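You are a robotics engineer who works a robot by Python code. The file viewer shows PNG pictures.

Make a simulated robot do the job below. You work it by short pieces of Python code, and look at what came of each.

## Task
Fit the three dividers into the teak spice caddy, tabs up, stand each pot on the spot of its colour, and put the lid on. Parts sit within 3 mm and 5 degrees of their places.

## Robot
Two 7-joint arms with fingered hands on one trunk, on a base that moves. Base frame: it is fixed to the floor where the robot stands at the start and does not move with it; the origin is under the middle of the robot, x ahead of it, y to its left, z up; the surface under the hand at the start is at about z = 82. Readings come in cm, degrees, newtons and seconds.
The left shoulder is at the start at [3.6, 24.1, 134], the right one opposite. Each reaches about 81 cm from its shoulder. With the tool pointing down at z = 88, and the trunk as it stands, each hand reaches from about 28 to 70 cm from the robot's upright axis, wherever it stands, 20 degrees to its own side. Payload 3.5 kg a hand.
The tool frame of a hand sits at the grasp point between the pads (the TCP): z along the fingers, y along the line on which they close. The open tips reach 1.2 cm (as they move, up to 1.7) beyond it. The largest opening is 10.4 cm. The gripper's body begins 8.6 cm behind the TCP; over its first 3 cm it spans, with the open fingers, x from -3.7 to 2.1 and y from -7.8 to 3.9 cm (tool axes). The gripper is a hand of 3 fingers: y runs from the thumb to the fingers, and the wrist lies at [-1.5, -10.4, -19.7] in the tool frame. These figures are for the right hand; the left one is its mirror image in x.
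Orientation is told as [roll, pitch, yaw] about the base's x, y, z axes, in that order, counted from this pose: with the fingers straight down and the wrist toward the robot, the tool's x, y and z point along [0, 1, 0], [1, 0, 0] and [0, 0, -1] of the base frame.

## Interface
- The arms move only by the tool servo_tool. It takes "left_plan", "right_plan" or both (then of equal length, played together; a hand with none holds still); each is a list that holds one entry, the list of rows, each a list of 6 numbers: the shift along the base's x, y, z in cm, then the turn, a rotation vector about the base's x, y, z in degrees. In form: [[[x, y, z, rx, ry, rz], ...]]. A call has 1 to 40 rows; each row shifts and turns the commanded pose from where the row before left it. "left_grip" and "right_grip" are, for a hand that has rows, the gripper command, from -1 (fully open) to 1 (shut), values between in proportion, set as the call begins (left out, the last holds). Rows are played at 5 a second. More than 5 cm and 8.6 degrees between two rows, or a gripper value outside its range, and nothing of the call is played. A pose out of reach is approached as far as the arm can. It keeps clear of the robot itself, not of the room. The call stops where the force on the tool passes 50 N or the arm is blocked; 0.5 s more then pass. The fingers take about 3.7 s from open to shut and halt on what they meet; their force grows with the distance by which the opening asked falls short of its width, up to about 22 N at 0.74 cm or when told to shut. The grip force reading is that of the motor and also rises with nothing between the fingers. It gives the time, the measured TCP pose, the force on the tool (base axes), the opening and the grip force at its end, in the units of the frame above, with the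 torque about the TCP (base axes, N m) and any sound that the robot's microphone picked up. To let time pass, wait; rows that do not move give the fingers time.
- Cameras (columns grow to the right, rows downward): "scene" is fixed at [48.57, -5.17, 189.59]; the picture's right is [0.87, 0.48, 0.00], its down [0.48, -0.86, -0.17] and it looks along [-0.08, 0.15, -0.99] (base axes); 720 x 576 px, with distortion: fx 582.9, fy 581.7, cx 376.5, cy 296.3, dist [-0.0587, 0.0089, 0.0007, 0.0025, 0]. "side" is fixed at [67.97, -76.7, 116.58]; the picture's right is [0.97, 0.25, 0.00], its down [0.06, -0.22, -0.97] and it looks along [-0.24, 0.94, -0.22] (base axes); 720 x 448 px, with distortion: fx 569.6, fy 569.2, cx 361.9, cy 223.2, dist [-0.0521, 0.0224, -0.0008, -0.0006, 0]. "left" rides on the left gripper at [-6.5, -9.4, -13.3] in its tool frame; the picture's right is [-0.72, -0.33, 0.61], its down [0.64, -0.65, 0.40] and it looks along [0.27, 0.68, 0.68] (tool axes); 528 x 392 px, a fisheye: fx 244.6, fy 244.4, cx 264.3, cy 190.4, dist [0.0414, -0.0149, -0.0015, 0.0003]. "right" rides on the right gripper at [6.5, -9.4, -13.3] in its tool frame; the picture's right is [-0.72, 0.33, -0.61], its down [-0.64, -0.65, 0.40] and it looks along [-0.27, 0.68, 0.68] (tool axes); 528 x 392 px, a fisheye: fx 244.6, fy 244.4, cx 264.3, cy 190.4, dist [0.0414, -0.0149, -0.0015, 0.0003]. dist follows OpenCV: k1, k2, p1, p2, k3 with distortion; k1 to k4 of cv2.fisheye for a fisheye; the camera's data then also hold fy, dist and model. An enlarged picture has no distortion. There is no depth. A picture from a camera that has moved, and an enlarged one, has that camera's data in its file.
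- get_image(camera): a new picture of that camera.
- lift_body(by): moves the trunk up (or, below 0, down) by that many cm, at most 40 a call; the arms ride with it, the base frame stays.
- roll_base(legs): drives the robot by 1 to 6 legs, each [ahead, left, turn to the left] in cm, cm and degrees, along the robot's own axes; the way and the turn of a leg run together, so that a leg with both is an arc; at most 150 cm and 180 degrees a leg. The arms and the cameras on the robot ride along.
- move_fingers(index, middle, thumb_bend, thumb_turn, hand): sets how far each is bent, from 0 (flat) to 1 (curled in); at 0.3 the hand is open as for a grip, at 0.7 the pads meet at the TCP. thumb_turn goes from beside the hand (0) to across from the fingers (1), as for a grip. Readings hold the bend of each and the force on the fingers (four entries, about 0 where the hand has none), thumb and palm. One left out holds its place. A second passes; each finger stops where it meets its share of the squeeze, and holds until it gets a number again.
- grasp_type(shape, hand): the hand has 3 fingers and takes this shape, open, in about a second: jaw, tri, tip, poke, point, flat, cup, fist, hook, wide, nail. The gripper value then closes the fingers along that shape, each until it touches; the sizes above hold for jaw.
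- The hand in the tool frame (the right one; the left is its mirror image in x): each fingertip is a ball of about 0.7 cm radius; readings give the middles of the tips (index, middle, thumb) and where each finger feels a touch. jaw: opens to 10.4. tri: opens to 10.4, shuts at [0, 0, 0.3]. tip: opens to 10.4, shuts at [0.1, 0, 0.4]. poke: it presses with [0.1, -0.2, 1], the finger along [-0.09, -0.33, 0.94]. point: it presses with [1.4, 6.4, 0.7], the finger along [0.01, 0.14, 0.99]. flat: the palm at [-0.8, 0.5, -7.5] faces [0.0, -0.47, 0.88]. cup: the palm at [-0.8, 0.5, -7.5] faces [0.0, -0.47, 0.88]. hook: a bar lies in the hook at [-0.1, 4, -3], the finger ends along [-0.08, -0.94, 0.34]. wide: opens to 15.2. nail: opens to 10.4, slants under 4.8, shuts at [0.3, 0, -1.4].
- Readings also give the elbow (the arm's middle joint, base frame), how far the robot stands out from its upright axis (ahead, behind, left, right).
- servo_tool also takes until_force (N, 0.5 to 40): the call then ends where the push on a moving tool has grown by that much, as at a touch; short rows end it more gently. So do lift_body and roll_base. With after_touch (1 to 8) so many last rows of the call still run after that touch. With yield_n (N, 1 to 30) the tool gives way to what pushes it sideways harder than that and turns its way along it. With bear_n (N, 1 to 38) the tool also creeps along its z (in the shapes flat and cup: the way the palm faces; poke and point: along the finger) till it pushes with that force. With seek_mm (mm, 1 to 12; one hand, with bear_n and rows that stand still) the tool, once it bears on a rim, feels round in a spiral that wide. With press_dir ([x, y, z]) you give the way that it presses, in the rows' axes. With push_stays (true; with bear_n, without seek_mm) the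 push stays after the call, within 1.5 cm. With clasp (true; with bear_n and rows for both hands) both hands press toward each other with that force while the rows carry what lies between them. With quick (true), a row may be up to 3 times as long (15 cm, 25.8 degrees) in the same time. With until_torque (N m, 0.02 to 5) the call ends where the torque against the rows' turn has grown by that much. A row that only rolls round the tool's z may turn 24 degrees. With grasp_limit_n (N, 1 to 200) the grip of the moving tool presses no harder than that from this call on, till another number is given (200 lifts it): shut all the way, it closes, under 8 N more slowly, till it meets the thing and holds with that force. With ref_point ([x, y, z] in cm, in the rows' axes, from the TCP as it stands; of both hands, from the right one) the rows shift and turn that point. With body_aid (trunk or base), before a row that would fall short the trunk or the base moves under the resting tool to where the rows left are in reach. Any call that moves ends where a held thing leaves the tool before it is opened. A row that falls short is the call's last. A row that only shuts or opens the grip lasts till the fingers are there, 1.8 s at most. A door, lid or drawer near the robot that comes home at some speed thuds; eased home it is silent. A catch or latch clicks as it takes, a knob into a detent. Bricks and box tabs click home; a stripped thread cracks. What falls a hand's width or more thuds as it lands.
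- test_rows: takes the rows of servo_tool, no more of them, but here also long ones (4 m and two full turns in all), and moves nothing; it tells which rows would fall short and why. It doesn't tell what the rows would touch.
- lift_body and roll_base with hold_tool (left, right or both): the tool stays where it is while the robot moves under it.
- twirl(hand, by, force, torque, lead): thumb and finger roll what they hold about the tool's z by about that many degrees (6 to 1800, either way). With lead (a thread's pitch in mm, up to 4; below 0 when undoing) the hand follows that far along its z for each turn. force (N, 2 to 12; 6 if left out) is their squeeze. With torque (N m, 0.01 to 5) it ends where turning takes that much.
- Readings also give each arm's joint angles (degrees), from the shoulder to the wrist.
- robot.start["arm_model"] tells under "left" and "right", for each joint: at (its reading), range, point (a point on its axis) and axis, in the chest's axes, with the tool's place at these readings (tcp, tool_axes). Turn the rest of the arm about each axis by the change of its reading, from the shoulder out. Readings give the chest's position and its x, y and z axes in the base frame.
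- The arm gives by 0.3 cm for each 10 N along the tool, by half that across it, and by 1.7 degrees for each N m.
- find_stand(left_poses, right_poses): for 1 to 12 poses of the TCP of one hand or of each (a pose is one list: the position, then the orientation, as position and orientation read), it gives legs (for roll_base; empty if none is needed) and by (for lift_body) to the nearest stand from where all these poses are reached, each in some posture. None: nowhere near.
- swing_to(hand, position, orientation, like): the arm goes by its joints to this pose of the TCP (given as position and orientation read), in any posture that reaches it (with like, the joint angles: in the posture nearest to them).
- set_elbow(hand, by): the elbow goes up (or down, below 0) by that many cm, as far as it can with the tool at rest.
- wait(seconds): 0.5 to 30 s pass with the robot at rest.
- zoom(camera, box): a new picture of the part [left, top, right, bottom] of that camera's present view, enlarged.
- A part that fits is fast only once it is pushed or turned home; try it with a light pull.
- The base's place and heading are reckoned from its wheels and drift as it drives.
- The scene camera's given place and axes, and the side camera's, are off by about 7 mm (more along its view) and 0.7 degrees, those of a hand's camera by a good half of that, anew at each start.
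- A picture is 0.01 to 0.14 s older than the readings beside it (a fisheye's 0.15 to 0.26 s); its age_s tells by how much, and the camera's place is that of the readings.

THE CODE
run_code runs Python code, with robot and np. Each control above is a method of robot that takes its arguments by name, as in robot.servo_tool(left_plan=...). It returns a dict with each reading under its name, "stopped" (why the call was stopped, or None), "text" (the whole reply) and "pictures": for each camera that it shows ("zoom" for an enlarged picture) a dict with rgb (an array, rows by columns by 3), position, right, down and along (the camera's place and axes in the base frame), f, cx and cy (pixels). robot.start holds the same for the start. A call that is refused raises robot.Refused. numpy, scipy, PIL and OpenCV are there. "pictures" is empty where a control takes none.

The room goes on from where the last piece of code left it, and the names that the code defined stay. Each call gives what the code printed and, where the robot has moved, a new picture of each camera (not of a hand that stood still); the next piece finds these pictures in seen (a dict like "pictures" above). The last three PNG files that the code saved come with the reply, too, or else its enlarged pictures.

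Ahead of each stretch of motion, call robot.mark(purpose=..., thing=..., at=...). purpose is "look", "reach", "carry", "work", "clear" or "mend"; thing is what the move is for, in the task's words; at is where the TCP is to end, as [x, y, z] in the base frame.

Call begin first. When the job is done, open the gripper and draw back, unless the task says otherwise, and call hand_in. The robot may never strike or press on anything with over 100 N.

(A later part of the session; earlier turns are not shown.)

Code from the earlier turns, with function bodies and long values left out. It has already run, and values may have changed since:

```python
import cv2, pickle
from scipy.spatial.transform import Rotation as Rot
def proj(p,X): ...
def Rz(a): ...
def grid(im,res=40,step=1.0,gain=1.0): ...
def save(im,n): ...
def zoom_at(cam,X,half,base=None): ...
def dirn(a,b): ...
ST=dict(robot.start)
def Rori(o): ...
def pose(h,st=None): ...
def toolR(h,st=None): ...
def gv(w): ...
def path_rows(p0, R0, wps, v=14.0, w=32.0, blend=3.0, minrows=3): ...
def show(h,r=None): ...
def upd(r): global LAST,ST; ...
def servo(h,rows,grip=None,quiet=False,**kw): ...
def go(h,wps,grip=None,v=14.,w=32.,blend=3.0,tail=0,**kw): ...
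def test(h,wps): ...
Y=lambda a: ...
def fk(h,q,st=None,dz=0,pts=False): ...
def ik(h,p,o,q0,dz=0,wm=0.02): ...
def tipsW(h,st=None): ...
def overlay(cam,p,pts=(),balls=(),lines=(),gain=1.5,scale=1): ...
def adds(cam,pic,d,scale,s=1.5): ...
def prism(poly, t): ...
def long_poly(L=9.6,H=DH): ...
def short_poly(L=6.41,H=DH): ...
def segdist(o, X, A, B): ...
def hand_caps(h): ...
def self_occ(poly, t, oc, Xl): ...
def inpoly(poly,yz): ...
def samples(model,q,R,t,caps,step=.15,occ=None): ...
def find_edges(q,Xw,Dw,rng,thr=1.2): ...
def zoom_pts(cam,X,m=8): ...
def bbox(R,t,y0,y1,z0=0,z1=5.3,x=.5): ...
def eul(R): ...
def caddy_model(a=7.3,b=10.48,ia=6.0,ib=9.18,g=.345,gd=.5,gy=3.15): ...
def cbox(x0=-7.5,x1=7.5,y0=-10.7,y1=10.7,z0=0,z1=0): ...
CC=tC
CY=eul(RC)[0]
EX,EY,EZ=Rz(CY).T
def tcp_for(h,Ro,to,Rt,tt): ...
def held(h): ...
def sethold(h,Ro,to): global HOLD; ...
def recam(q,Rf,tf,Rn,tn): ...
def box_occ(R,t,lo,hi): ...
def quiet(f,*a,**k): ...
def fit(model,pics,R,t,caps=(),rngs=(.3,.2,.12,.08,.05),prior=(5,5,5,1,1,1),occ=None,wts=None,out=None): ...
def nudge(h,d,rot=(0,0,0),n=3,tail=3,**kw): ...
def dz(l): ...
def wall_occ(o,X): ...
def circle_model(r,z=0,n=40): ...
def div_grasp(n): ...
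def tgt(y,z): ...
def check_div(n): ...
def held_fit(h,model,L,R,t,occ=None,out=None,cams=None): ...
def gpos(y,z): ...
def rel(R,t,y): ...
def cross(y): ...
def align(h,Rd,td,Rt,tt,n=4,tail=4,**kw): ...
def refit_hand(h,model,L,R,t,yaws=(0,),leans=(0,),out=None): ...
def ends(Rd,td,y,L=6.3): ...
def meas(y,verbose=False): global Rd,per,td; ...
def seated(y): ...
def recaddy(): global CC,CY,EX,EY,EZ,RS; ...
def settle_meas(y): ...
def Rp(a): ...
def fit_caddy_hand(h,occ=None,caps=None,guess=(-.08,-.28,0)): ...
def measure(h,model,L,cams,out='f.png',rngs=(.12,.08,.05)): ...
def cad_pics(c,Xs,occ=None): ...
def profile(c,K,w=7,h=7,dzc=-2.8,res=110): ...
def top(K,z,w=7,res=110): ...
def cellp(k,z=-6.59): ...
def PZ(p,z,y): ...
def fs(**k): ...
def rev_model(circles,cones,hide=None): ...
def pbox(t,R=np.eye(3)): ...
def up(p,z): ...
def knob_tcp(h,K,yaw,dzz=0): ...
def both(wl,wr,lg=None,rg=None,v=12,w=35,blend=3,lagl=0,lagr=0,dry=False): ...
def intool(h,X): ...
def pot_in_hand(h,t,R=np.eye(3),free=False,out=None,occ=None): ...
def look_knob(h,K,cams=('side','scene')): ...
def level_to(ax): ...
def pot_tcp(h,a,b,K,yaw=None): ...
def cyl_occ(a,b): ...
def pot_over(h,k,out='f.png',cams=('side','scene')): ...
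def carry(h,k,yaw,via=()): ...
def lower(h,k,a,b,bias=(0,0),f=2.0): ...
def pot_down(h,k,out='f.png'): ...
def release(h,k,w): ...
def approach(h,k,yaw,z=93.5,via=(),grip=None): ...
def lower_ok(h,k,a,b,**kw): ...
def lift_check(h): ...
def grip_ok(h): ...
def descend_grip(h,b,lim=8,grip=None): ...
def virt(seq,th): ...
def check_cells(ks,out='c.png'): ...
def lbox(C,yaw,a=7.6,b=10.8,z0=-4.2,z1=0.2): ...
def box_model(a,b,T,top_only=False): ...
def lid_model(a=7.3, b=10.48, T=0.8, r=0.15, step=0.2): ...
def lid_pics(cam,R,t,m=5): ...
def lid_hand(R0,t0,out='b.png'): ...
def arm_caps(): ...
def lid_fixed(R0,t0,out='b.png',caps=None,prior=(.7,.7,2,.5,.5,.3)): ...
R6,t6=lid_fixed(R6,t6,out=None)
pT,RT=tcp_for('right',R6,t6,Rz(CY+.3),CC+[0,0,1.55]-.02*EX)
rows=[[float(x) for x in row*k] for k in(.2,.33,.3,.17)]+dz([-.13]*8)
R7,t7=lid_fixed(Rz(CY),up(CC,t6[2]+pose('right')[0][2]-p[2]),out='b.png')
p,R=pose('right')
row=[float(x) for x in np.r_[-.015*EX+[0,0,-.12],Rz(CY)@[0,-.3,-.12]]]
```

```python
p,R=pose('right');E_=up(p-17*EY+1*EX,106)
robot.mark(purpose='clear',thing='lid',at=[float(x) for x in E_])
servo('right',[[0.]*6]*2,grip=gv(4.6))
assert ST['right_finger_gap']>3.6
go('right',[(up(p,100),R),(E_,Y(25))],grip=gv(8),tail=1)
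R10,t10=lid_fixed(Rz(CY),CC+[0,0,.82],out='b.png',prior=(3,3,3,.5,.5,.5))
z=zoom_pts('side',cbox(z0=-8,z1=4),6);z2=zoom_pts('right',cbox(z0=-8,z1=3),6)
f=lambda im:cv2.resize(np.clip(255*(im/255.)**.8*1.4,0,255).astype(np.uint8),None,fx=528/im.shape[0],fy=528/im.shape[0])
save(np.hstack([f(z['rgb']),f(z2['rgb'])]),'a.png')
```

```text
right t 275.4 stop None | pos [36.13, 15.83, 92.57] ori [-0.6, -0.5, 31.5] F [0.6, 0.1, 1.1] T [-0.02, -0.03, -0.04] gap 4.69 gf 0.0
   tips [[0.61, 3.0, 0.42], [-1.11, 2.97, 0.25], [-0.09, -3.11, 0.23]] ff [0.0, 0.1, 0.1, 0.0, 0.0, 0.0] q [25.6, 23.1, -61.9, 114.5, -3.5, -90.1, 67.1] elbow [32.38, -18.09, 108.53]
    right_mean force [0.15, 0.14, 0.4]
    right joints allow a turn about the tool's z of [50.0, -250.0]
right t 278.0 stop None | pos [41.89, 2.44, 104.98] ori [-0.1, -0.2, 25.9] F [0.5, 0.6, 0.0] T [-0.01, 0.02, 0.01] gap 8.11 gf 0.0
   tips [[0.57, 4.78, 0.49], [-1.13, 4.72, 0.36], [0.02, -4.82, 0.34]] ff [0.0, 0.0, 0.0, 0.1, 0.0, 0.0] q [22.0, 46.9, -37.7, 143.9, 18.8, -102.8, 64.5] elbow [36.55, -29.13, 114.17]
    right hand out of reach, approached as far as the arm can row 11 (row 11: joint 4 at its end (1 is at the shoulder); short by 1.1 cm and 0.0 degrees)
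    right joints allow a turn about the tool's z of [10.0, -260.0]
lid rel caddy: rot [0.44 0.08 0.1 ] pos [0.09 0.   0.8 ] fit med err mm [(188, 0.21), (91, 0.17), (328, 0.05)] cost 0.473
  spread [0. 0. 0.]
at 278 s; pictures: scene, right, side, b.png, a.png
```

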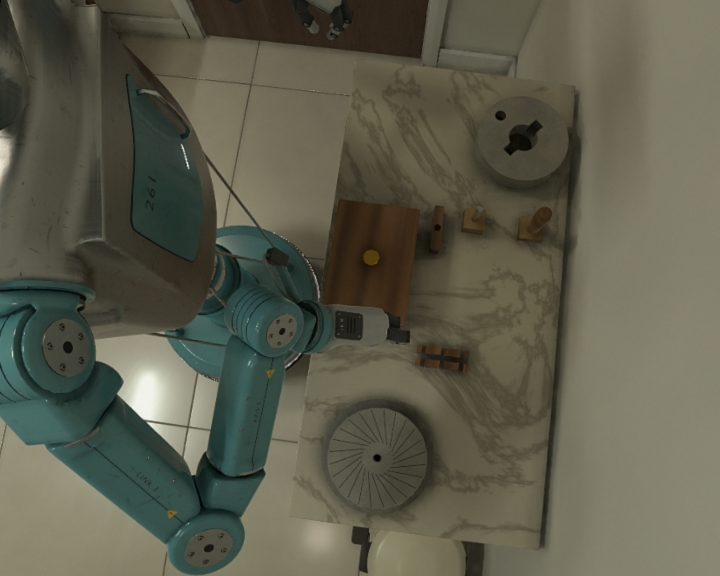

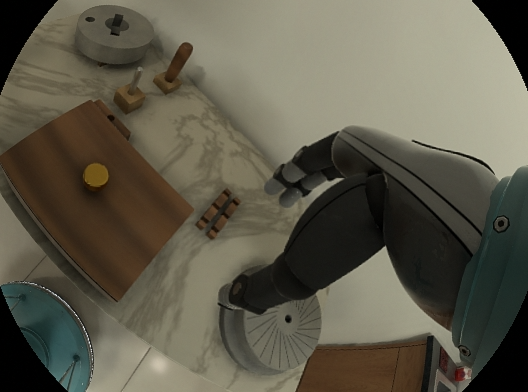

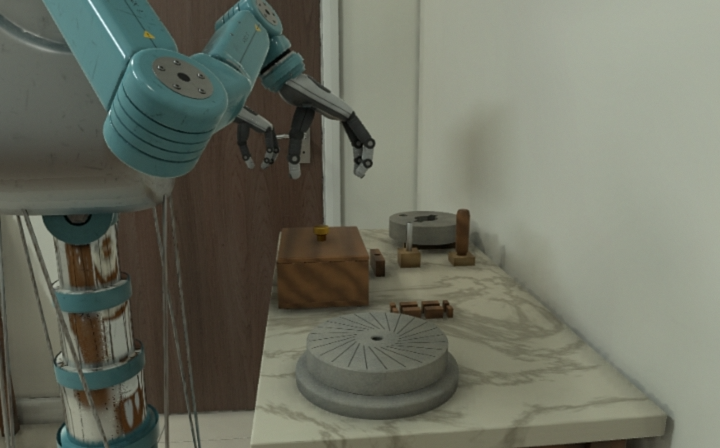

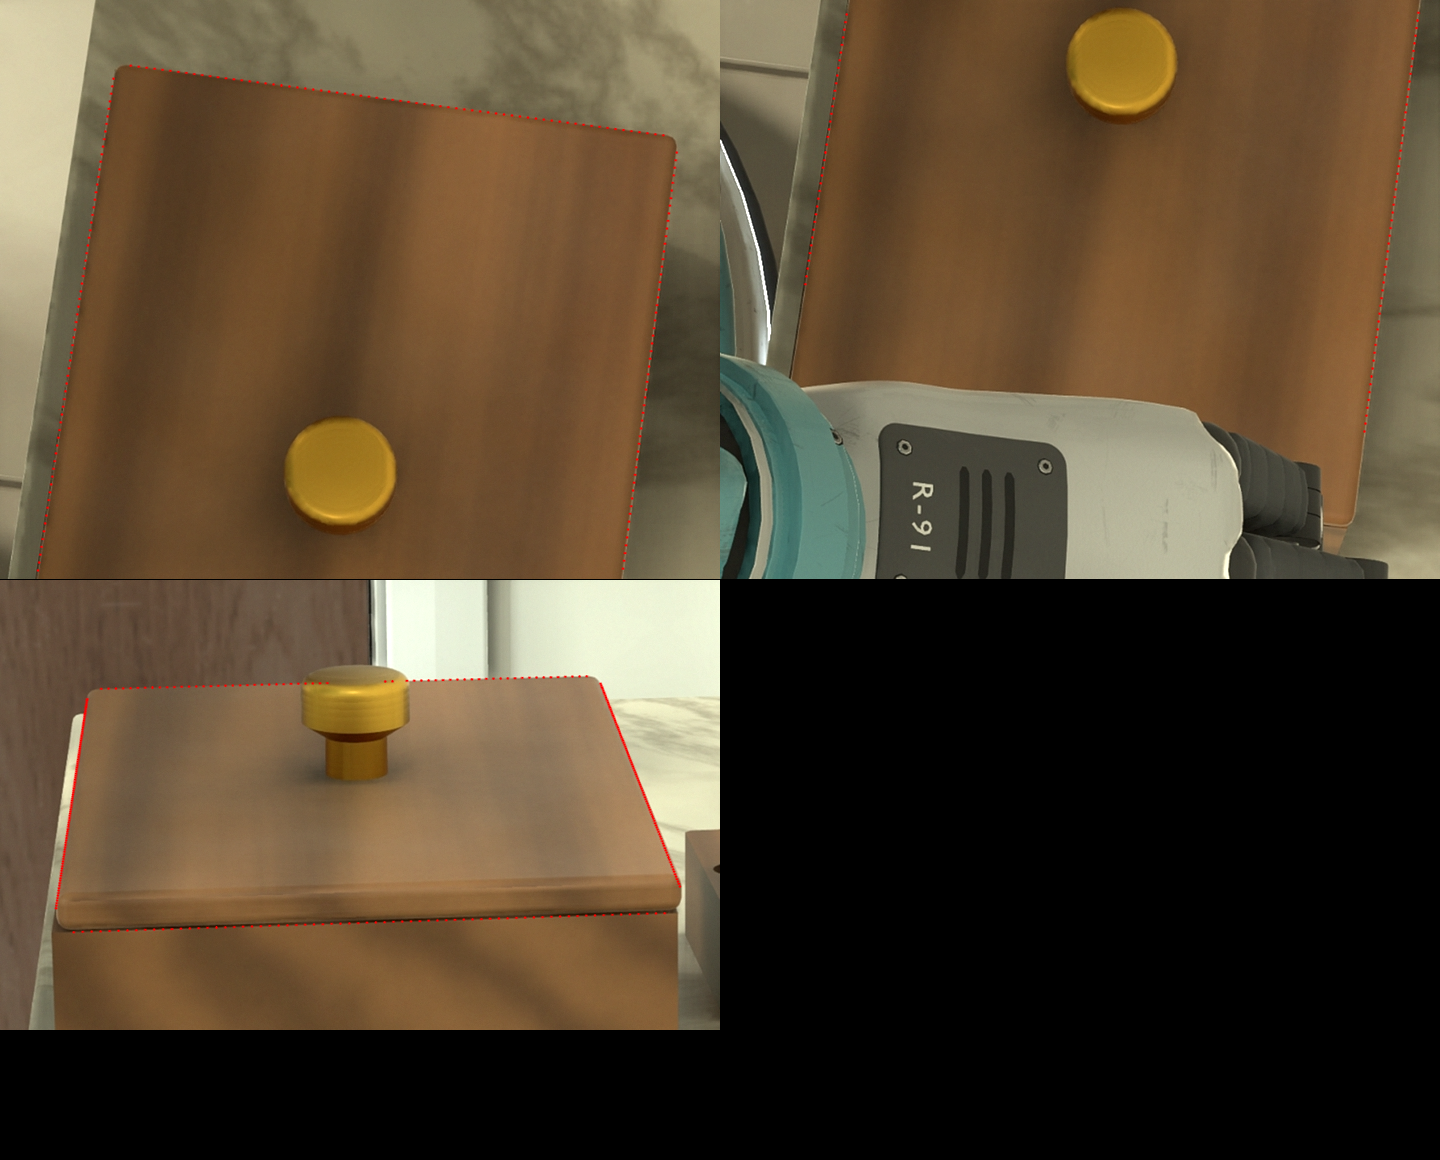

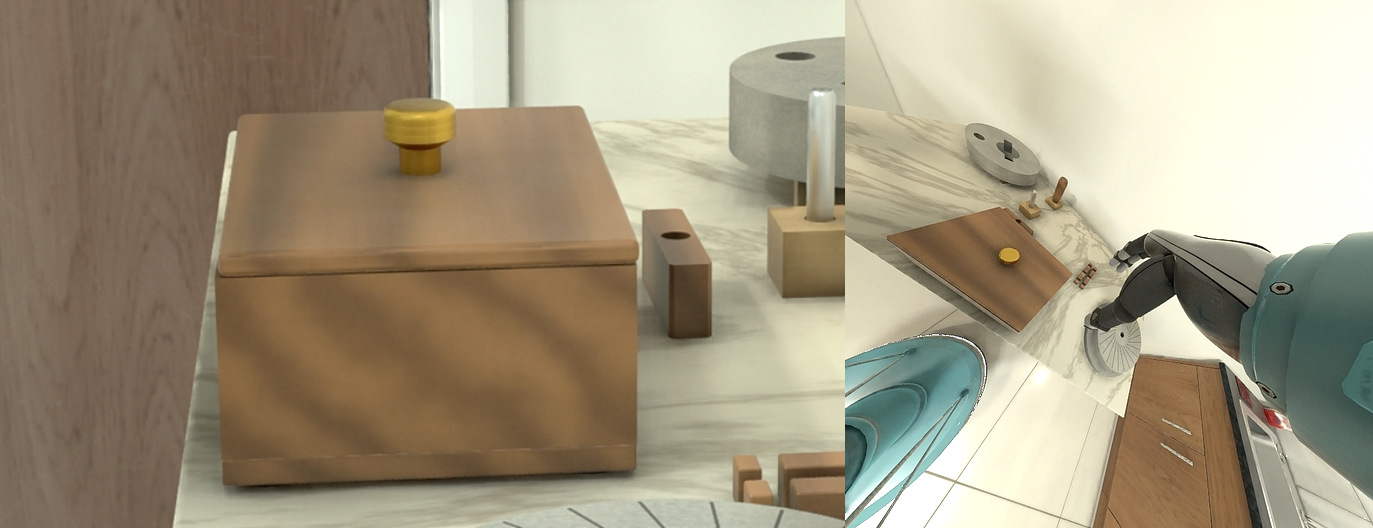

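```python
a=robot.start['pictures']['scene']['rgb'];b=robot.get_image(camera='scene')['pictures']['scene']['rgb']
c=lambda im:cv2.resize(np.clip(im[50:576,280:600]*1.5,0,255).astype(np.uint8),None,fx=1.8,fy=1.8,interpolation=cv2.INTER_CUBIC)
save(np.hstack([c(a),c(b)]),'a.png');print(ST['left_finger_gap'],ST['right_finger_gap'],ST['left_position'])
```

```text
1.54 8.11 [10.7, 45.51, 100.07]
at 278 s; pictures: a.png
```

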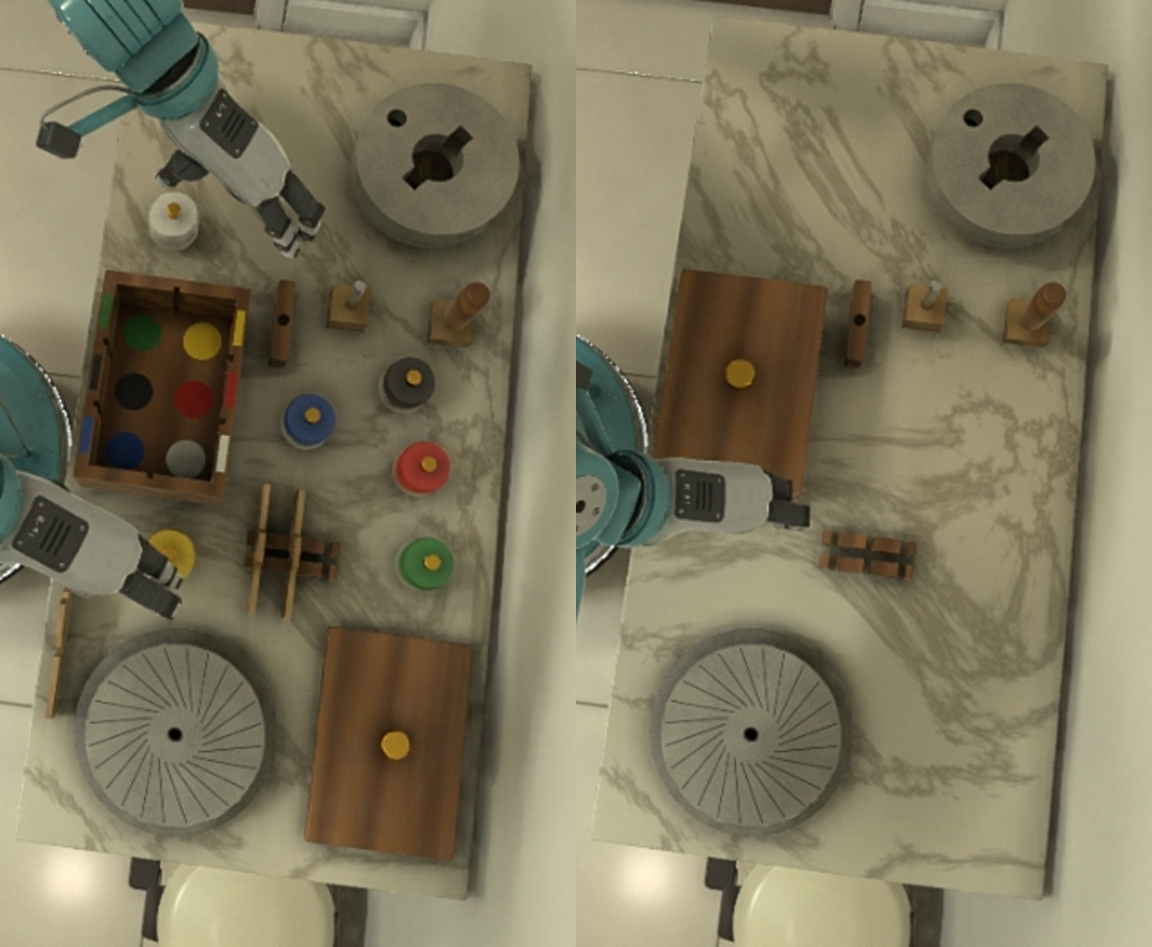

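```python
robot.mark(purpose='clear',thing='spice caddy',at=[float(x) for x in pose('left')[0]])
servo('left',[[0.]*6],grip=gv(8))
```

```text
left t 279.1 stop None | pos [10.7, 45.5, 100.09] ori [-0.1, -0.4, 15.1] F [-1.9, 0.1, 0.1] T [0.02, -0.03, -0.03] gap 8.26 gf 0.0
   tips [[-0.63, 4.72, 0.35], [1.05, 4.74, 0.42], [0.15, -4.82, 0.31]] ff [0.1, 0.1, 0.0, 0.1, 0.0, 0.0] q [-16.2, 53.5, 4.0, 131.9, 45.3, -63.4, 11.9] elbow [-27.41, 39.87, 116.56]
    left_mean force [0.0, -0.24, 0.22]
    left joints allow a turn about the tool's z of [210.0, -100.0]
at 279 s; pictures: scene, left, side
```

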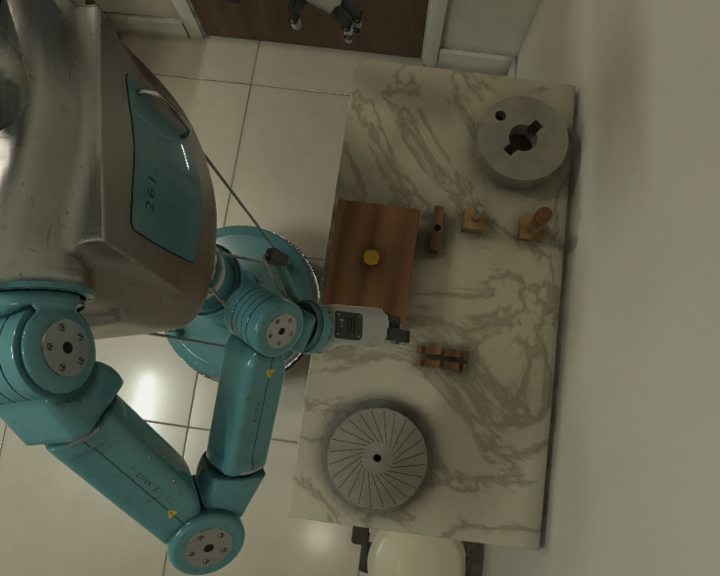

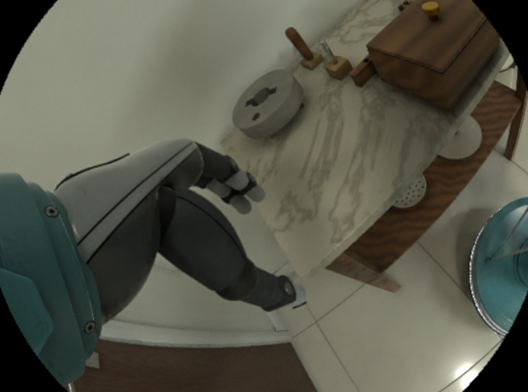

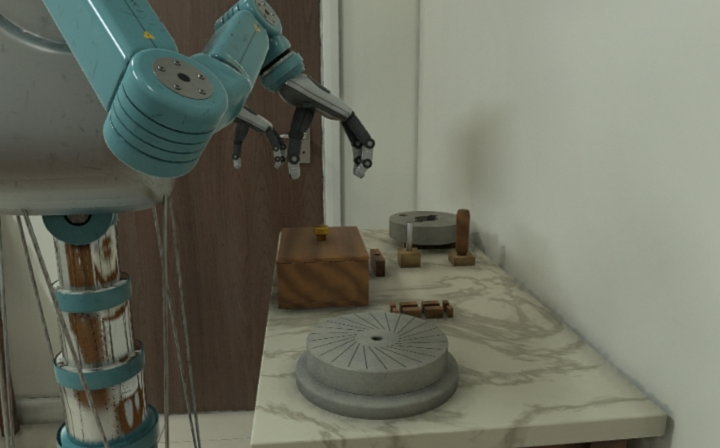

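Request:
hand_in()

```text
Handed in.
```

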